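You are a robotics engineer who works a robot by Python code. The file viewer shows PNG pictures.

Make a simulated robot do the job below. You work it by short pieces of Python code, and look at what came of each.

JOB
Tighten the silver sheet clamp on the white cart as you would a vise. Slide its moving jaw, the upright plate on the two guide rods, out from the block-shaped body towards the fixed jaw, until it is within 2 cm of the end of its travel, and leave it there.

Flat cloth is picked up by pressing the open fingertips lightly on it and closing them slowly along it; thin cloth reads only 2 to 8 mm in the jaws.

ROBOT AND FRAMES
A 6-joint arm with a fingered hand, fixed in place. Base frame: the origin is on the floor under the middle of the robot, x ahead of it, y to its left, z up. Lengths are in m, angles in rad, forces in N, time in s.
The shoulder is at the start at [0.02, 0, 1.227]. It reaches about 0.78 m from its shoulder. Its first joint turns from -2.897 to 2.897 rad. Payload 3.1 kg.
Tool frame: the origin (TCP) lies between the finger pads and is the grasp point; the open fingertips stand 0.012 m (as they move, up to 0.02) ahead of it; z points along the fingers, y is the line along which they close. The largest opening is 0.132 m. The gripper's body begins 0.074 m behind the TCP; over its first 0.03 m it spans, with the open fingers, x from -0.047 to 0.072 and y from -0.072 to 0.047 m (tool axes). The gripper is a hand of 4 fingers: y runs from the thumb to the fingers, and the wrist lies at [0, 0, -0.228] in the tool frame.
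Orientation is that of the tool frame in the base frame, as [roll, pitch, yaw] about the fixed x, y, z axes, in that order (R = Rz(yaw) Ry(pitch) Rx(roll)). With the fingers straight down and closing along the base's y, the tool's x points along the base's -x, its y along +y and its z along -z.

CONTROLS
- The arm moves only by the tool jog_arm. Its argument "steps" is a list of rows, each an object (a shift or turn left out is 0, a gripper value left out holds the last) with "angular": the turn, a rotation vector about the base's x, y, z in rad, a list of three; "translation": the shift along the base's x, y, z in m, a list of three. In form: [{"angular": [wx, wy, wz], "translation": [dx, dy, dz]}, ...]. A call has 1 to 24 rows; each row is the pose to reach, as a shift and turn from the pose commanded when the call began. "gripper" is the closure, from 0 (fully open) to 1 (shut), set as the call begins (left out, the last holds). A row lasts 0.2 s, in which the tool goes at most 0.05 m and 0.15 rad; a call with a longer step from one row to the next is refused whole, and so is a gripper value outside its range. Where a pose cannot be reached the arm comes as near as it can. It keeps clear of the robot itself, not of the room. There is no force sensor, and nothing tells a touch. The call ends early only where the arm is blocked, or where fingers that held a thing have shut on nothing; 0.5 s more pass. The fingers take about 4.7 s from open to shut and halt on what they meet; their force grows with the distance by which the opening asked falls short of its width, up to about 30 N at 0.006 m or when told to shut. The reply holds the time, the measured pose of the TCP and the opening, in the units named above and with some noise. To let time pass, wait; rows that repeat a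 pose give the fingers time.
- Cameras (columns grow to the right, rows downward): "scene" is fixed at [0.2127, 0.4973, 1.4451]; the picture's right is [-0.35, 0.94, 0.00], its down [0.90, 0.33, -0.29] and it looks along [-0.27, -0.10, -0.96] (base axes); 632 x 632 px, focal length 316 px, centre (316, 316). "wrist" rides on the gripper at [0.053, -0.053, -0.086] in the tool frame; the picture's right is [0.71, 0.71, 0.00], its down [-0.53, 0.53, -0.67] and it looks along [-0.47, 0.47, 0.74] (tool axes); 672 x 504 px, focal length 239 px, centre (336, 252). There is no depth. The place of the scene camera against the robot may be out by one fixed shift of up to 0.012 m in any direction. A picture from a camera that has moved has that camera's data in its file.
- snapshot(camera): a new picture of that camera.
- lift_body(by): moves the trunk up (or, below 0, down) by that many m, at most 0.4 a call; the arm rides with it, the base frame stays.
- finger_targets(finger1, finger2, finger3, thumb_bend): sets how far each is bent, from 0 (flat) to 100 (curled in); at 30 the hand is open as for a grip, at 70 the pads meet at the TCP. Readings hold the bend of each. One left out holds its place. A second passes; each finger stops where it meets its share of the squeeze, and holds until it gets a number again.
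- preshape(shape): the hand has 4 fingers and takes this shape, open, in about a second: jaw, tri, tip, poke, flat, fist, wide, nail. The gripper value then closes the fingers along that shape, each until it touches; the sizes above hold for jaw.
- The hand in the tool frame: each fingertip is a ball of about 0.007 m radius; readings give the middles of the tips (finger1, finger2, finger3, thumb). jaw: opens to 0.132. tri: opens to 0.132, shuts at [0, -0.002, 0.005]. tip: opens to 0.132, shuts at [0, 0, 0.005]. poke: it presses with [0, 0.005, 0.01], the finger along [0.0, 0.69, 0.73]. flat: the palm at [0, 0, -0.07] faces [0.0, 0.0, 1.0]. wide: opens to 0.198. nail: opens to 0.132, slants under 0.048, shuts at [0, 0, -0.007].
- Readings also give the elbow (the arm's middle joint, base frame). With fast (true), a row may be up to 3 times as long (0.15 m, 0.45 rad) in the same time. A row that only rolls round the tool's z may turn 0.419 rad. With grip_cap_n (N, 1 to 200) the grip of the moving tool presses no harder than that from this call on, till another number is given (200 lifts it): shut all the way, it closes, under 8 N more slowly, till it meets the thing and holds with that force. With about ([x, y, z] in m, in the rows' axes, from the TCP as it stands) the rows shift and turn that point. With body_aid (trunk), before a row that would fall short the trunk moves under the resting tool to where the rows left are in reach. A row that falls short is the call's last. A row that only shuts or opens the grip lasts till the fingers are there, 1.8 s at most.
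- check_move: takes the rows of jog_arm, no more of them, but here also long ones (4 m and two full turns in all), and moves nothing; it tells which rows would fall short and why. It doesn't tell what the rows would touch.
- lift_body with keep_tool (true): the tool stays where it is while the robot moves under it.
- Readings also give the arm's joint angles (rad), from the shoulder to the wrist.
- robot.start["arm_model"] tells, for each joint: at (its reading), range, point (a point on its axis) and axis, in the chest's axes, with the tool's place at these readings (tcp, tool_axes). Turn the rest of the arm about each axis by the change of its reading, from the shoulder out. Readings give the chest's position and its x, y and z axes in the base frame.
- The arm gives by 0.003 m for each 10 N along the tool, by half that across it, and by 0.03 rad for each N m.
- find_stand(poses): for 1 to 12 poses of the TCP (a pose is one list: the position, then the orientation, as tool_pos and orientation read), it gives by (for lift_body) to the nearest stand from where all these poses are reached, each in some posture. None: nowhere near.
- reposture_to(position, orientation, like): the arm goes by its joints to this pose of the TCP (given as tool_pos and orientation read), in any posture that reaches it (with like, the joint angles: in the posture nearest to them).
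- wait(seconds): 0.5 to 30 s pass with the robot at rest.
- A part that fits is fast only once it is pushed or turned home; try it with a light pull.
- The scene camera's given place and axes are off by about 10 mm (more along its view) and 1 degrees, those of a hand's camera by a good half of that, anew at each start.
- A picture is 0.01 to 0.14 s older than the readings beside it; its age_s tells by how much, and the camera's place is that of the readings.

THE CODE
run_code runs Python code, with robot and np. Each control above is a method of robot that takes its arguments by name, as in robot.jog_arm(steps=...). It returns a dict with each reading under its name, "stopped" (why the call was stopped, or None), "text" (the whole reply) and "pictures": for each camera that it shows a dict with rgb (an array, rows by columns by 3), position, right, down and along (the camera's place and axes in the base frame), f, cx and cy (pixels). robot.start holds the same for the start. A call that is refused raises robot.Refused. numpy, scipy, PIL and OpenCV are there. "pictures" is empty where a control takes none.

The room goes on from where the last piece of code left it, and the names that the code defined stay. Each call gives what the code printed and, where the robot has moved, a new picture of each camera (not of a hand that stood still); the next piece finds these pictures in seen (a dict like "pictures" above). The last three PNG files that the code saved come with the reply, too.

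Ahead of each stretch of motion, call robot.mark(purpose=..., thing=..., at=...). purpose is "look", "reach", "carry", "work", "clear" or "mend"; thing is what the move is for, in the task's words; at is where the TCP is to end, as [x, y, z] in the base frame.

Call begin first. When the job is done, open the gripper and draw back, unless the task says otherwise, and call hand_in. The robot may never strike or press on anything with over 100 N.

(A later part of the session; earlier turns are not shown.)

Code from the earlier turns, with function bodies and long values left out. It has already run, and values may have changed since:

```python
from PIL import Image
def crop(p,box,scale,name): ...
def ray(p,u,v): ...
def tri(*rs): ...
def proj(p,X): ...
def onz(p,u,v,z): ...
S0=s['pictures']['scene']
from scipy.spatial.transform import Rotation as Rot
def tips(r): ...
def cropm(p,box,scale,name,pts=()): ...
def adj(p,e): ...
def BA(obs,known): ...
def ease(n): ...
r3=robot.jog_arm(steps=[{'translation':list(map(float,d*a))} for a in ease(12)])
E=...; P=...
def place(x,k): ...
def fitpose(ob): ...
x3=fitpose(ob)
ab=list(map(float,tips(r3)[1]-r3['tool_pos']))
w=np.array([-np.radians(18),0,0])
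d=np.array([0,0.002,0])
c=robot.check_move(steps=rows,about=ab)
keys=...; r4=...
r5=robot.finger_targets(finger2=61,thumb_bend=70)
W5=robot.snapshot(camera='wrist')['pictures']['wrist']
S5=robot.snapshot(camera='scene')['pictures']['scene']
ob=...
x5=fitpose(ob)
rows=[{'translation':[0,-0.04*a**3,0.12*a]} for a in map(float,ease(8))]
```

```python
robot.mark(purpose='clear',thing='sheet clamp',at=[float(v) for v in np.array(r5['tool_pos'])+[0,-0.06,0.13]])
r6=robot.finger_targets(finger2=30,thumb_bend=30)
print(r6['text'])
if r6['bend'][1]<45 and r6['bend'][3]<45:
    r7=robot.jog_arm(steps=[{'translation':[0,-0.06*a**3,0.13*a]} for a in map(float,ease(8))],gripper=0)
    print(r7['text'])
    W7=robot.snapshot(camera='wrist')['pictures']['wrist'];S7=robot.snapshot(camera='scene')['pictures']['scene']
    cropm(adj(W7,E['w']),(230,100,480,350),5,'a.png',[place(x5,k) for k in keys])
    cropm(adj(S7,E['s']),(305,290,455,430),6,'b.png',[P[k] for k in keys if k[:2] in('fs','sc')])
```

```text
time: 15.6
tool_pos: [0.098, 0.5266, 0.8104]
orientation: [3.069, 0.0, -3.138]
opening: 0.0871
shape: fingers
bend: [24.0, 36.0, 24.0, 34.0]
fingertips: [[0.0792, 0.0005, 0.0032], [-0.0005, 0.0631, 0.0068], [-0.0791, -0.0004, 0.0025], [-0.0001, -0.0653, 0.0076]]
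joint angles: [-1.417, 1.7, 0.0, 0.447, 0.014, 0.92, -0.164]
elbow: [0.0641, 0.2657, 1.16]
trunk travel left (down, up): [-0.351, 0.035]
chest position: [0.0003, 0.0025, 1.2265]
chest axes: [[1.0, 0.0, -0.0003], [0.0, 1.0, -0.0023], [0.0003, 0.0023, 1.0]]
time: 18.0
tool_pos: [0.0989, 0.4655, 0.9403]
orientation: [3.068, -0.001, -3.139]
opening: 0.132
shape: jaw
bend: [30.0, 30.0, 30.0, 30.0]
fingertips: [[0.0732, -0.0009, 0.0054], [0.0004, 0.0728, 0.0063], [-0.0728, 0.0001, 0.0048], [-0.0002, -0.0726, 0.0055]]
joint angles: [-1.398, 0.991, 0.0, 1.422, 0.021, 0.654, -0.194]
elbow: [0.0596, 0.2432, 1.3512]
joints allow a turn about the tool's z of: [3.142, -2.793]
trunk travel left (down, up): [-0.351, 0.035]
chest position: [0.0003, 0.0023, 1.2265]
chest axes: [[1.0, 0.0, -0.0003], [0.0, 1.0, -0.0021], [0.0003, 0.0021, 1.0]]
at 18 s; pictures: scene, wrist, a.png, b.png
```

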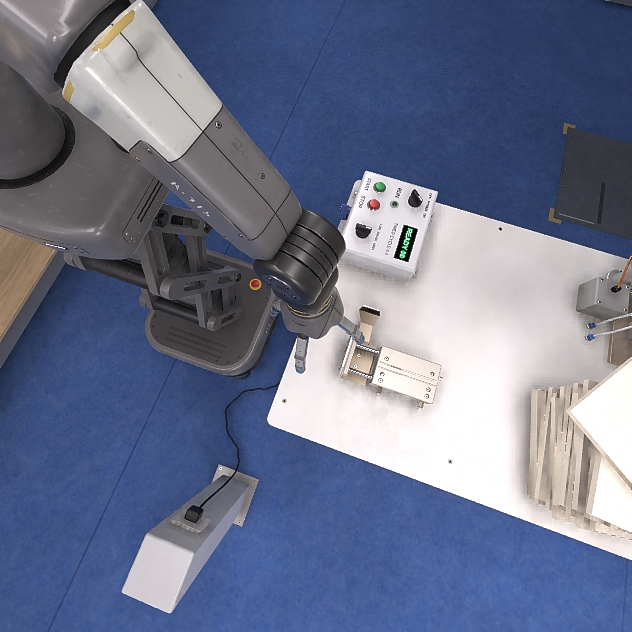

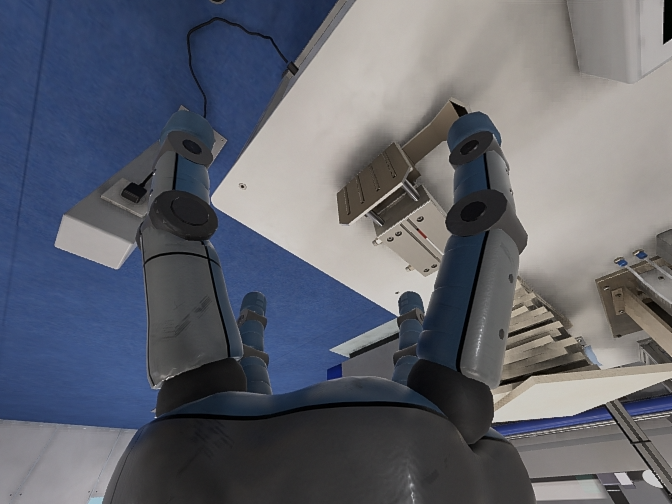

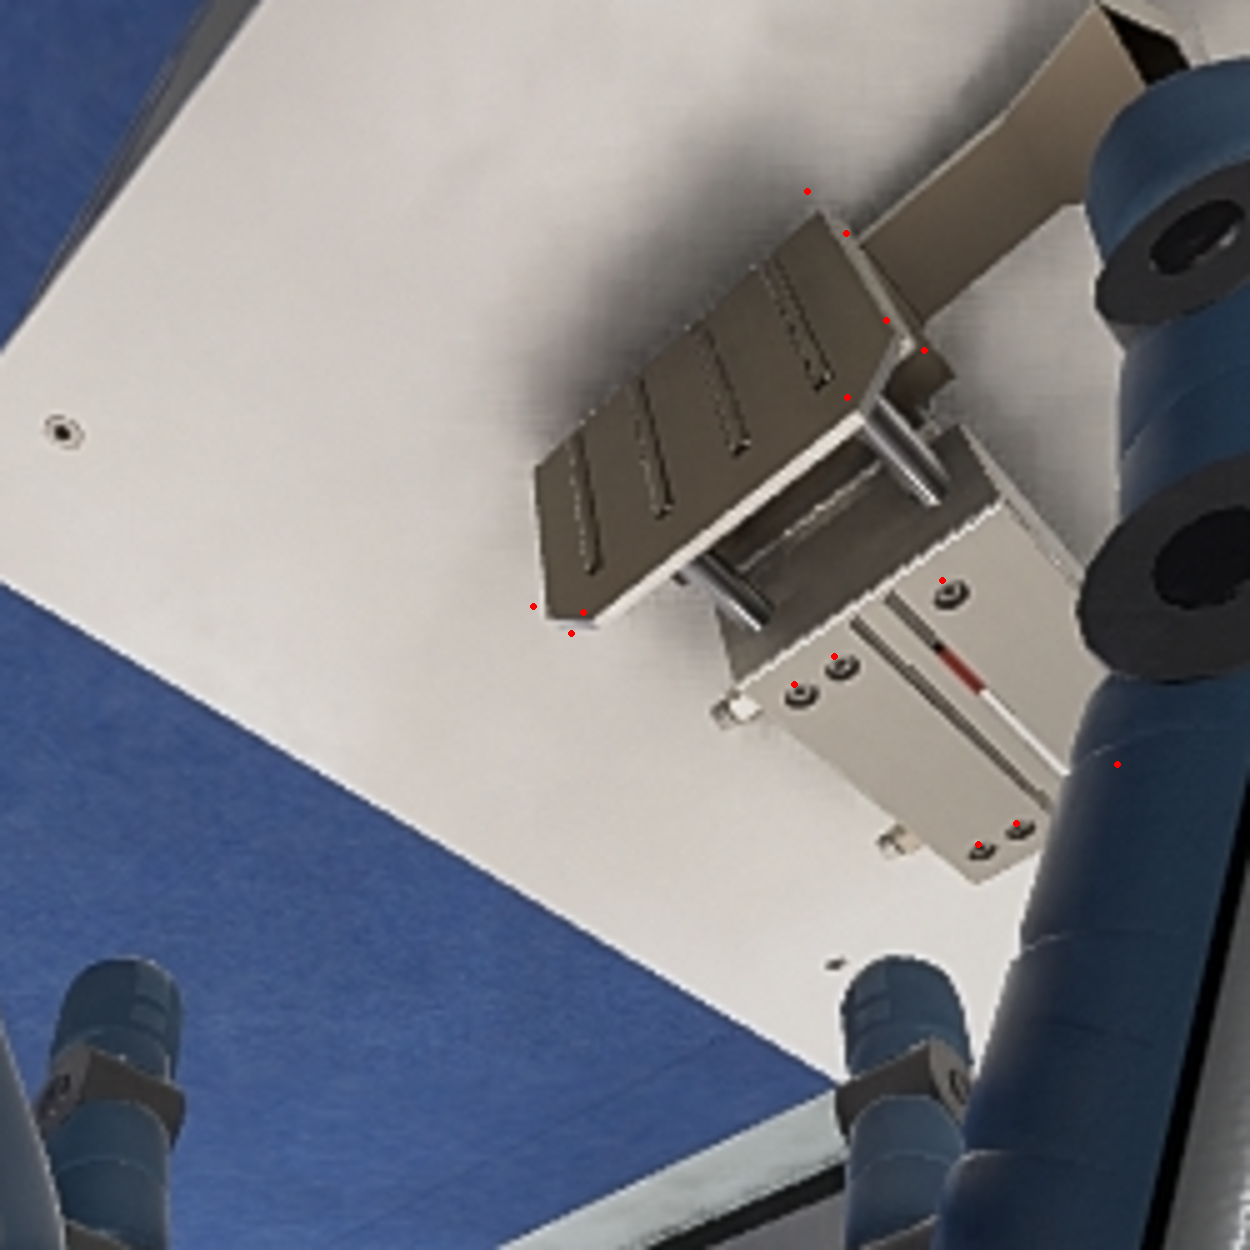

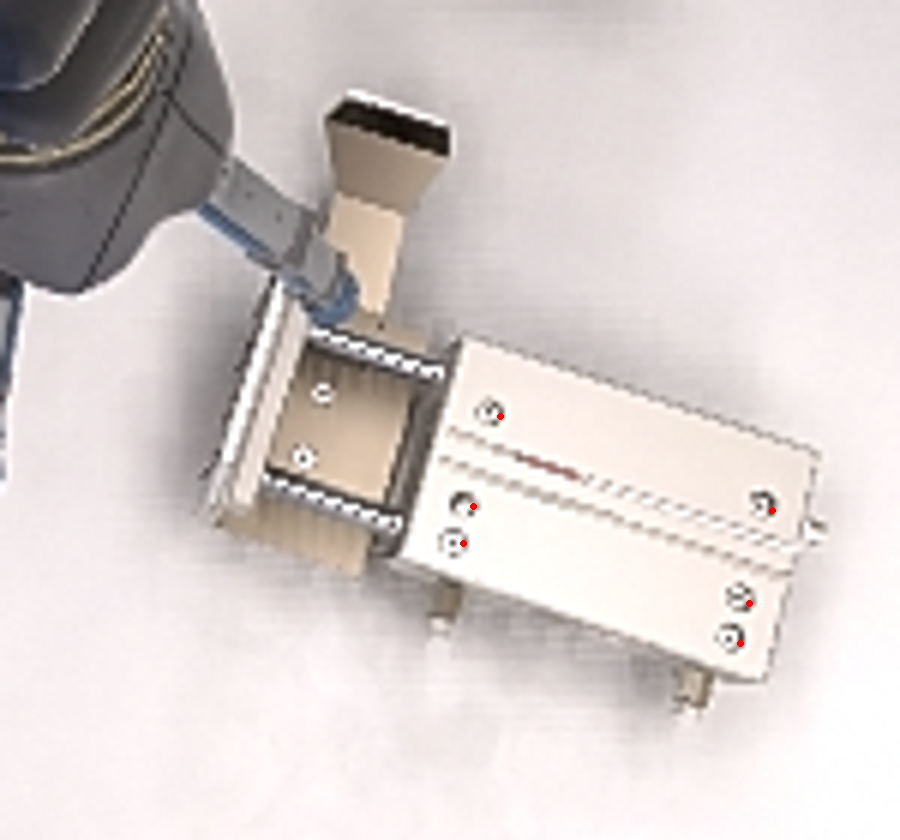

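```python
import time;time.sleep(3)
S8=robot.snapshot(camera='scene')['pictures']['scene']
crop(S8,(305,290,455,430),6,'a.png')
Sa=adj(S8,E['s'])
a=onz(Sa,305+263/6,290+479/6,0.795);b=onz(Sa,325+345/7,290+590/7,0.795)
print('back of jaw now/start',a,b)
sh=onz(Sa,305+463/6,290+504/6,0.795)-onz(Sa,325+413/7,290+591/7,0.795)
print('body shift',sh,'jaw travel',b[1]-a[1]+sh[1])
im=Image.new('RGB',(1200,650))
for i,p in enumerate((S0,S8)): im.paste(Image.fromarray(np.uint8(p['rgb'])).crop((325,160,445,290)).resize((600,650),Image.BICUBIC),(600*i,0))
im.save('b.png')
```

```text
back of jaw now/start [0.1311 0.5472 0.795 ] [0.1227 0.5978 0.795 ]
body shift [ 0.0004 -0.0037  0.    ] jaw travel 0.04695767685343599
at 18 s; pictures: a.png, b.png
```

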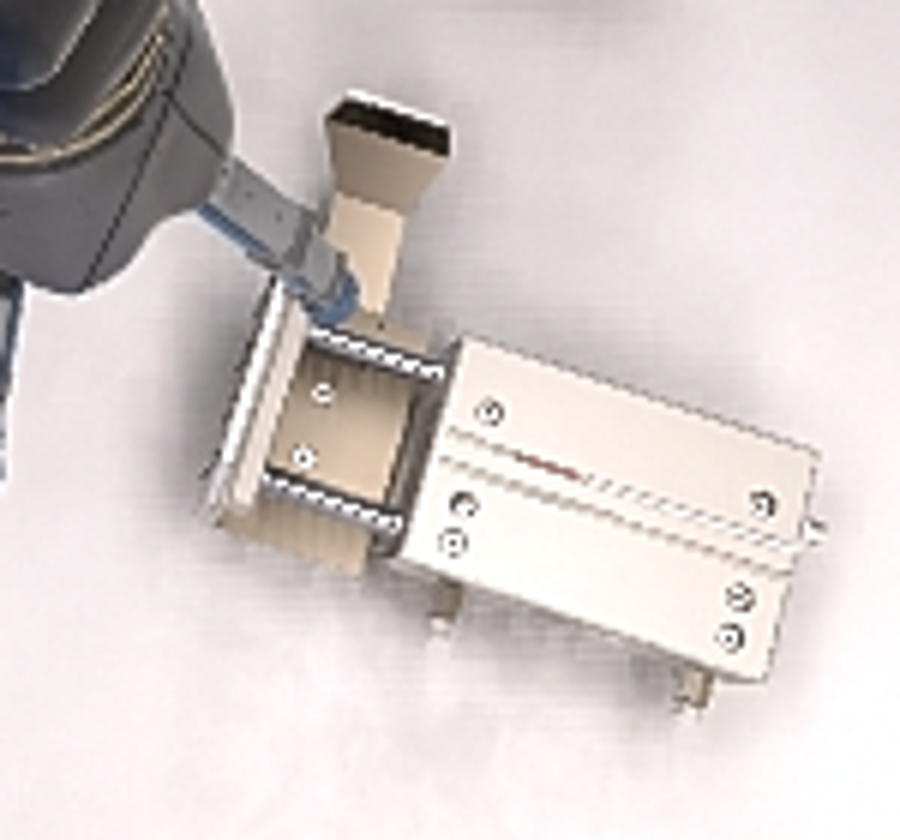

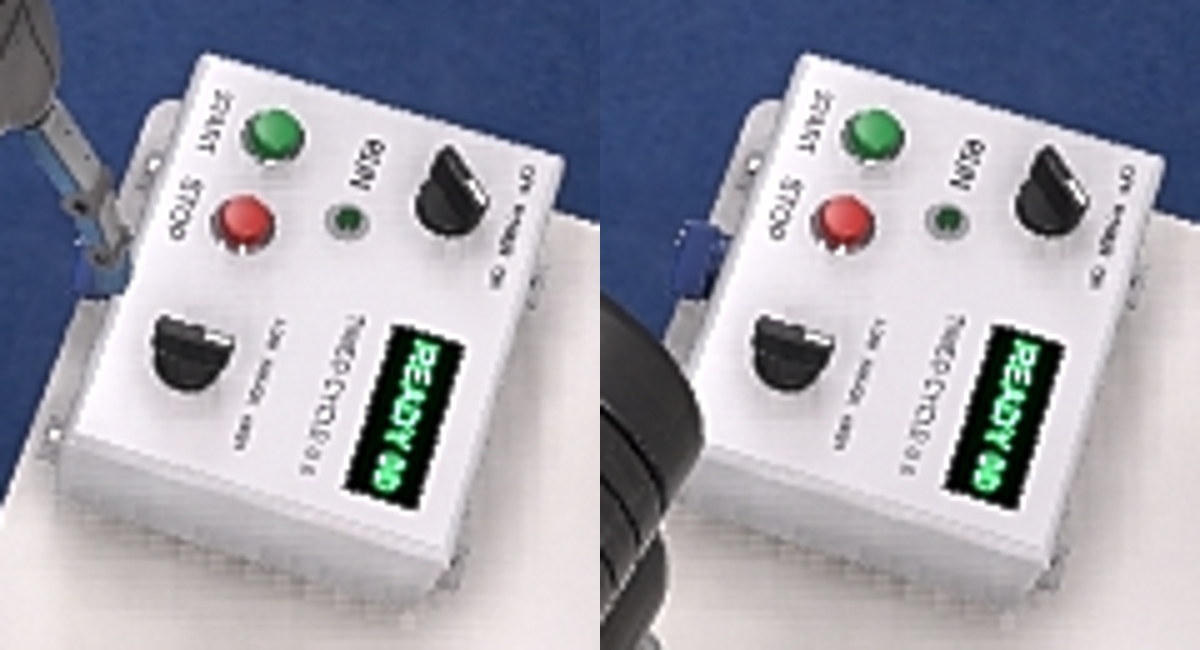

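Request:
hand_in()

```text
Handed in.
```

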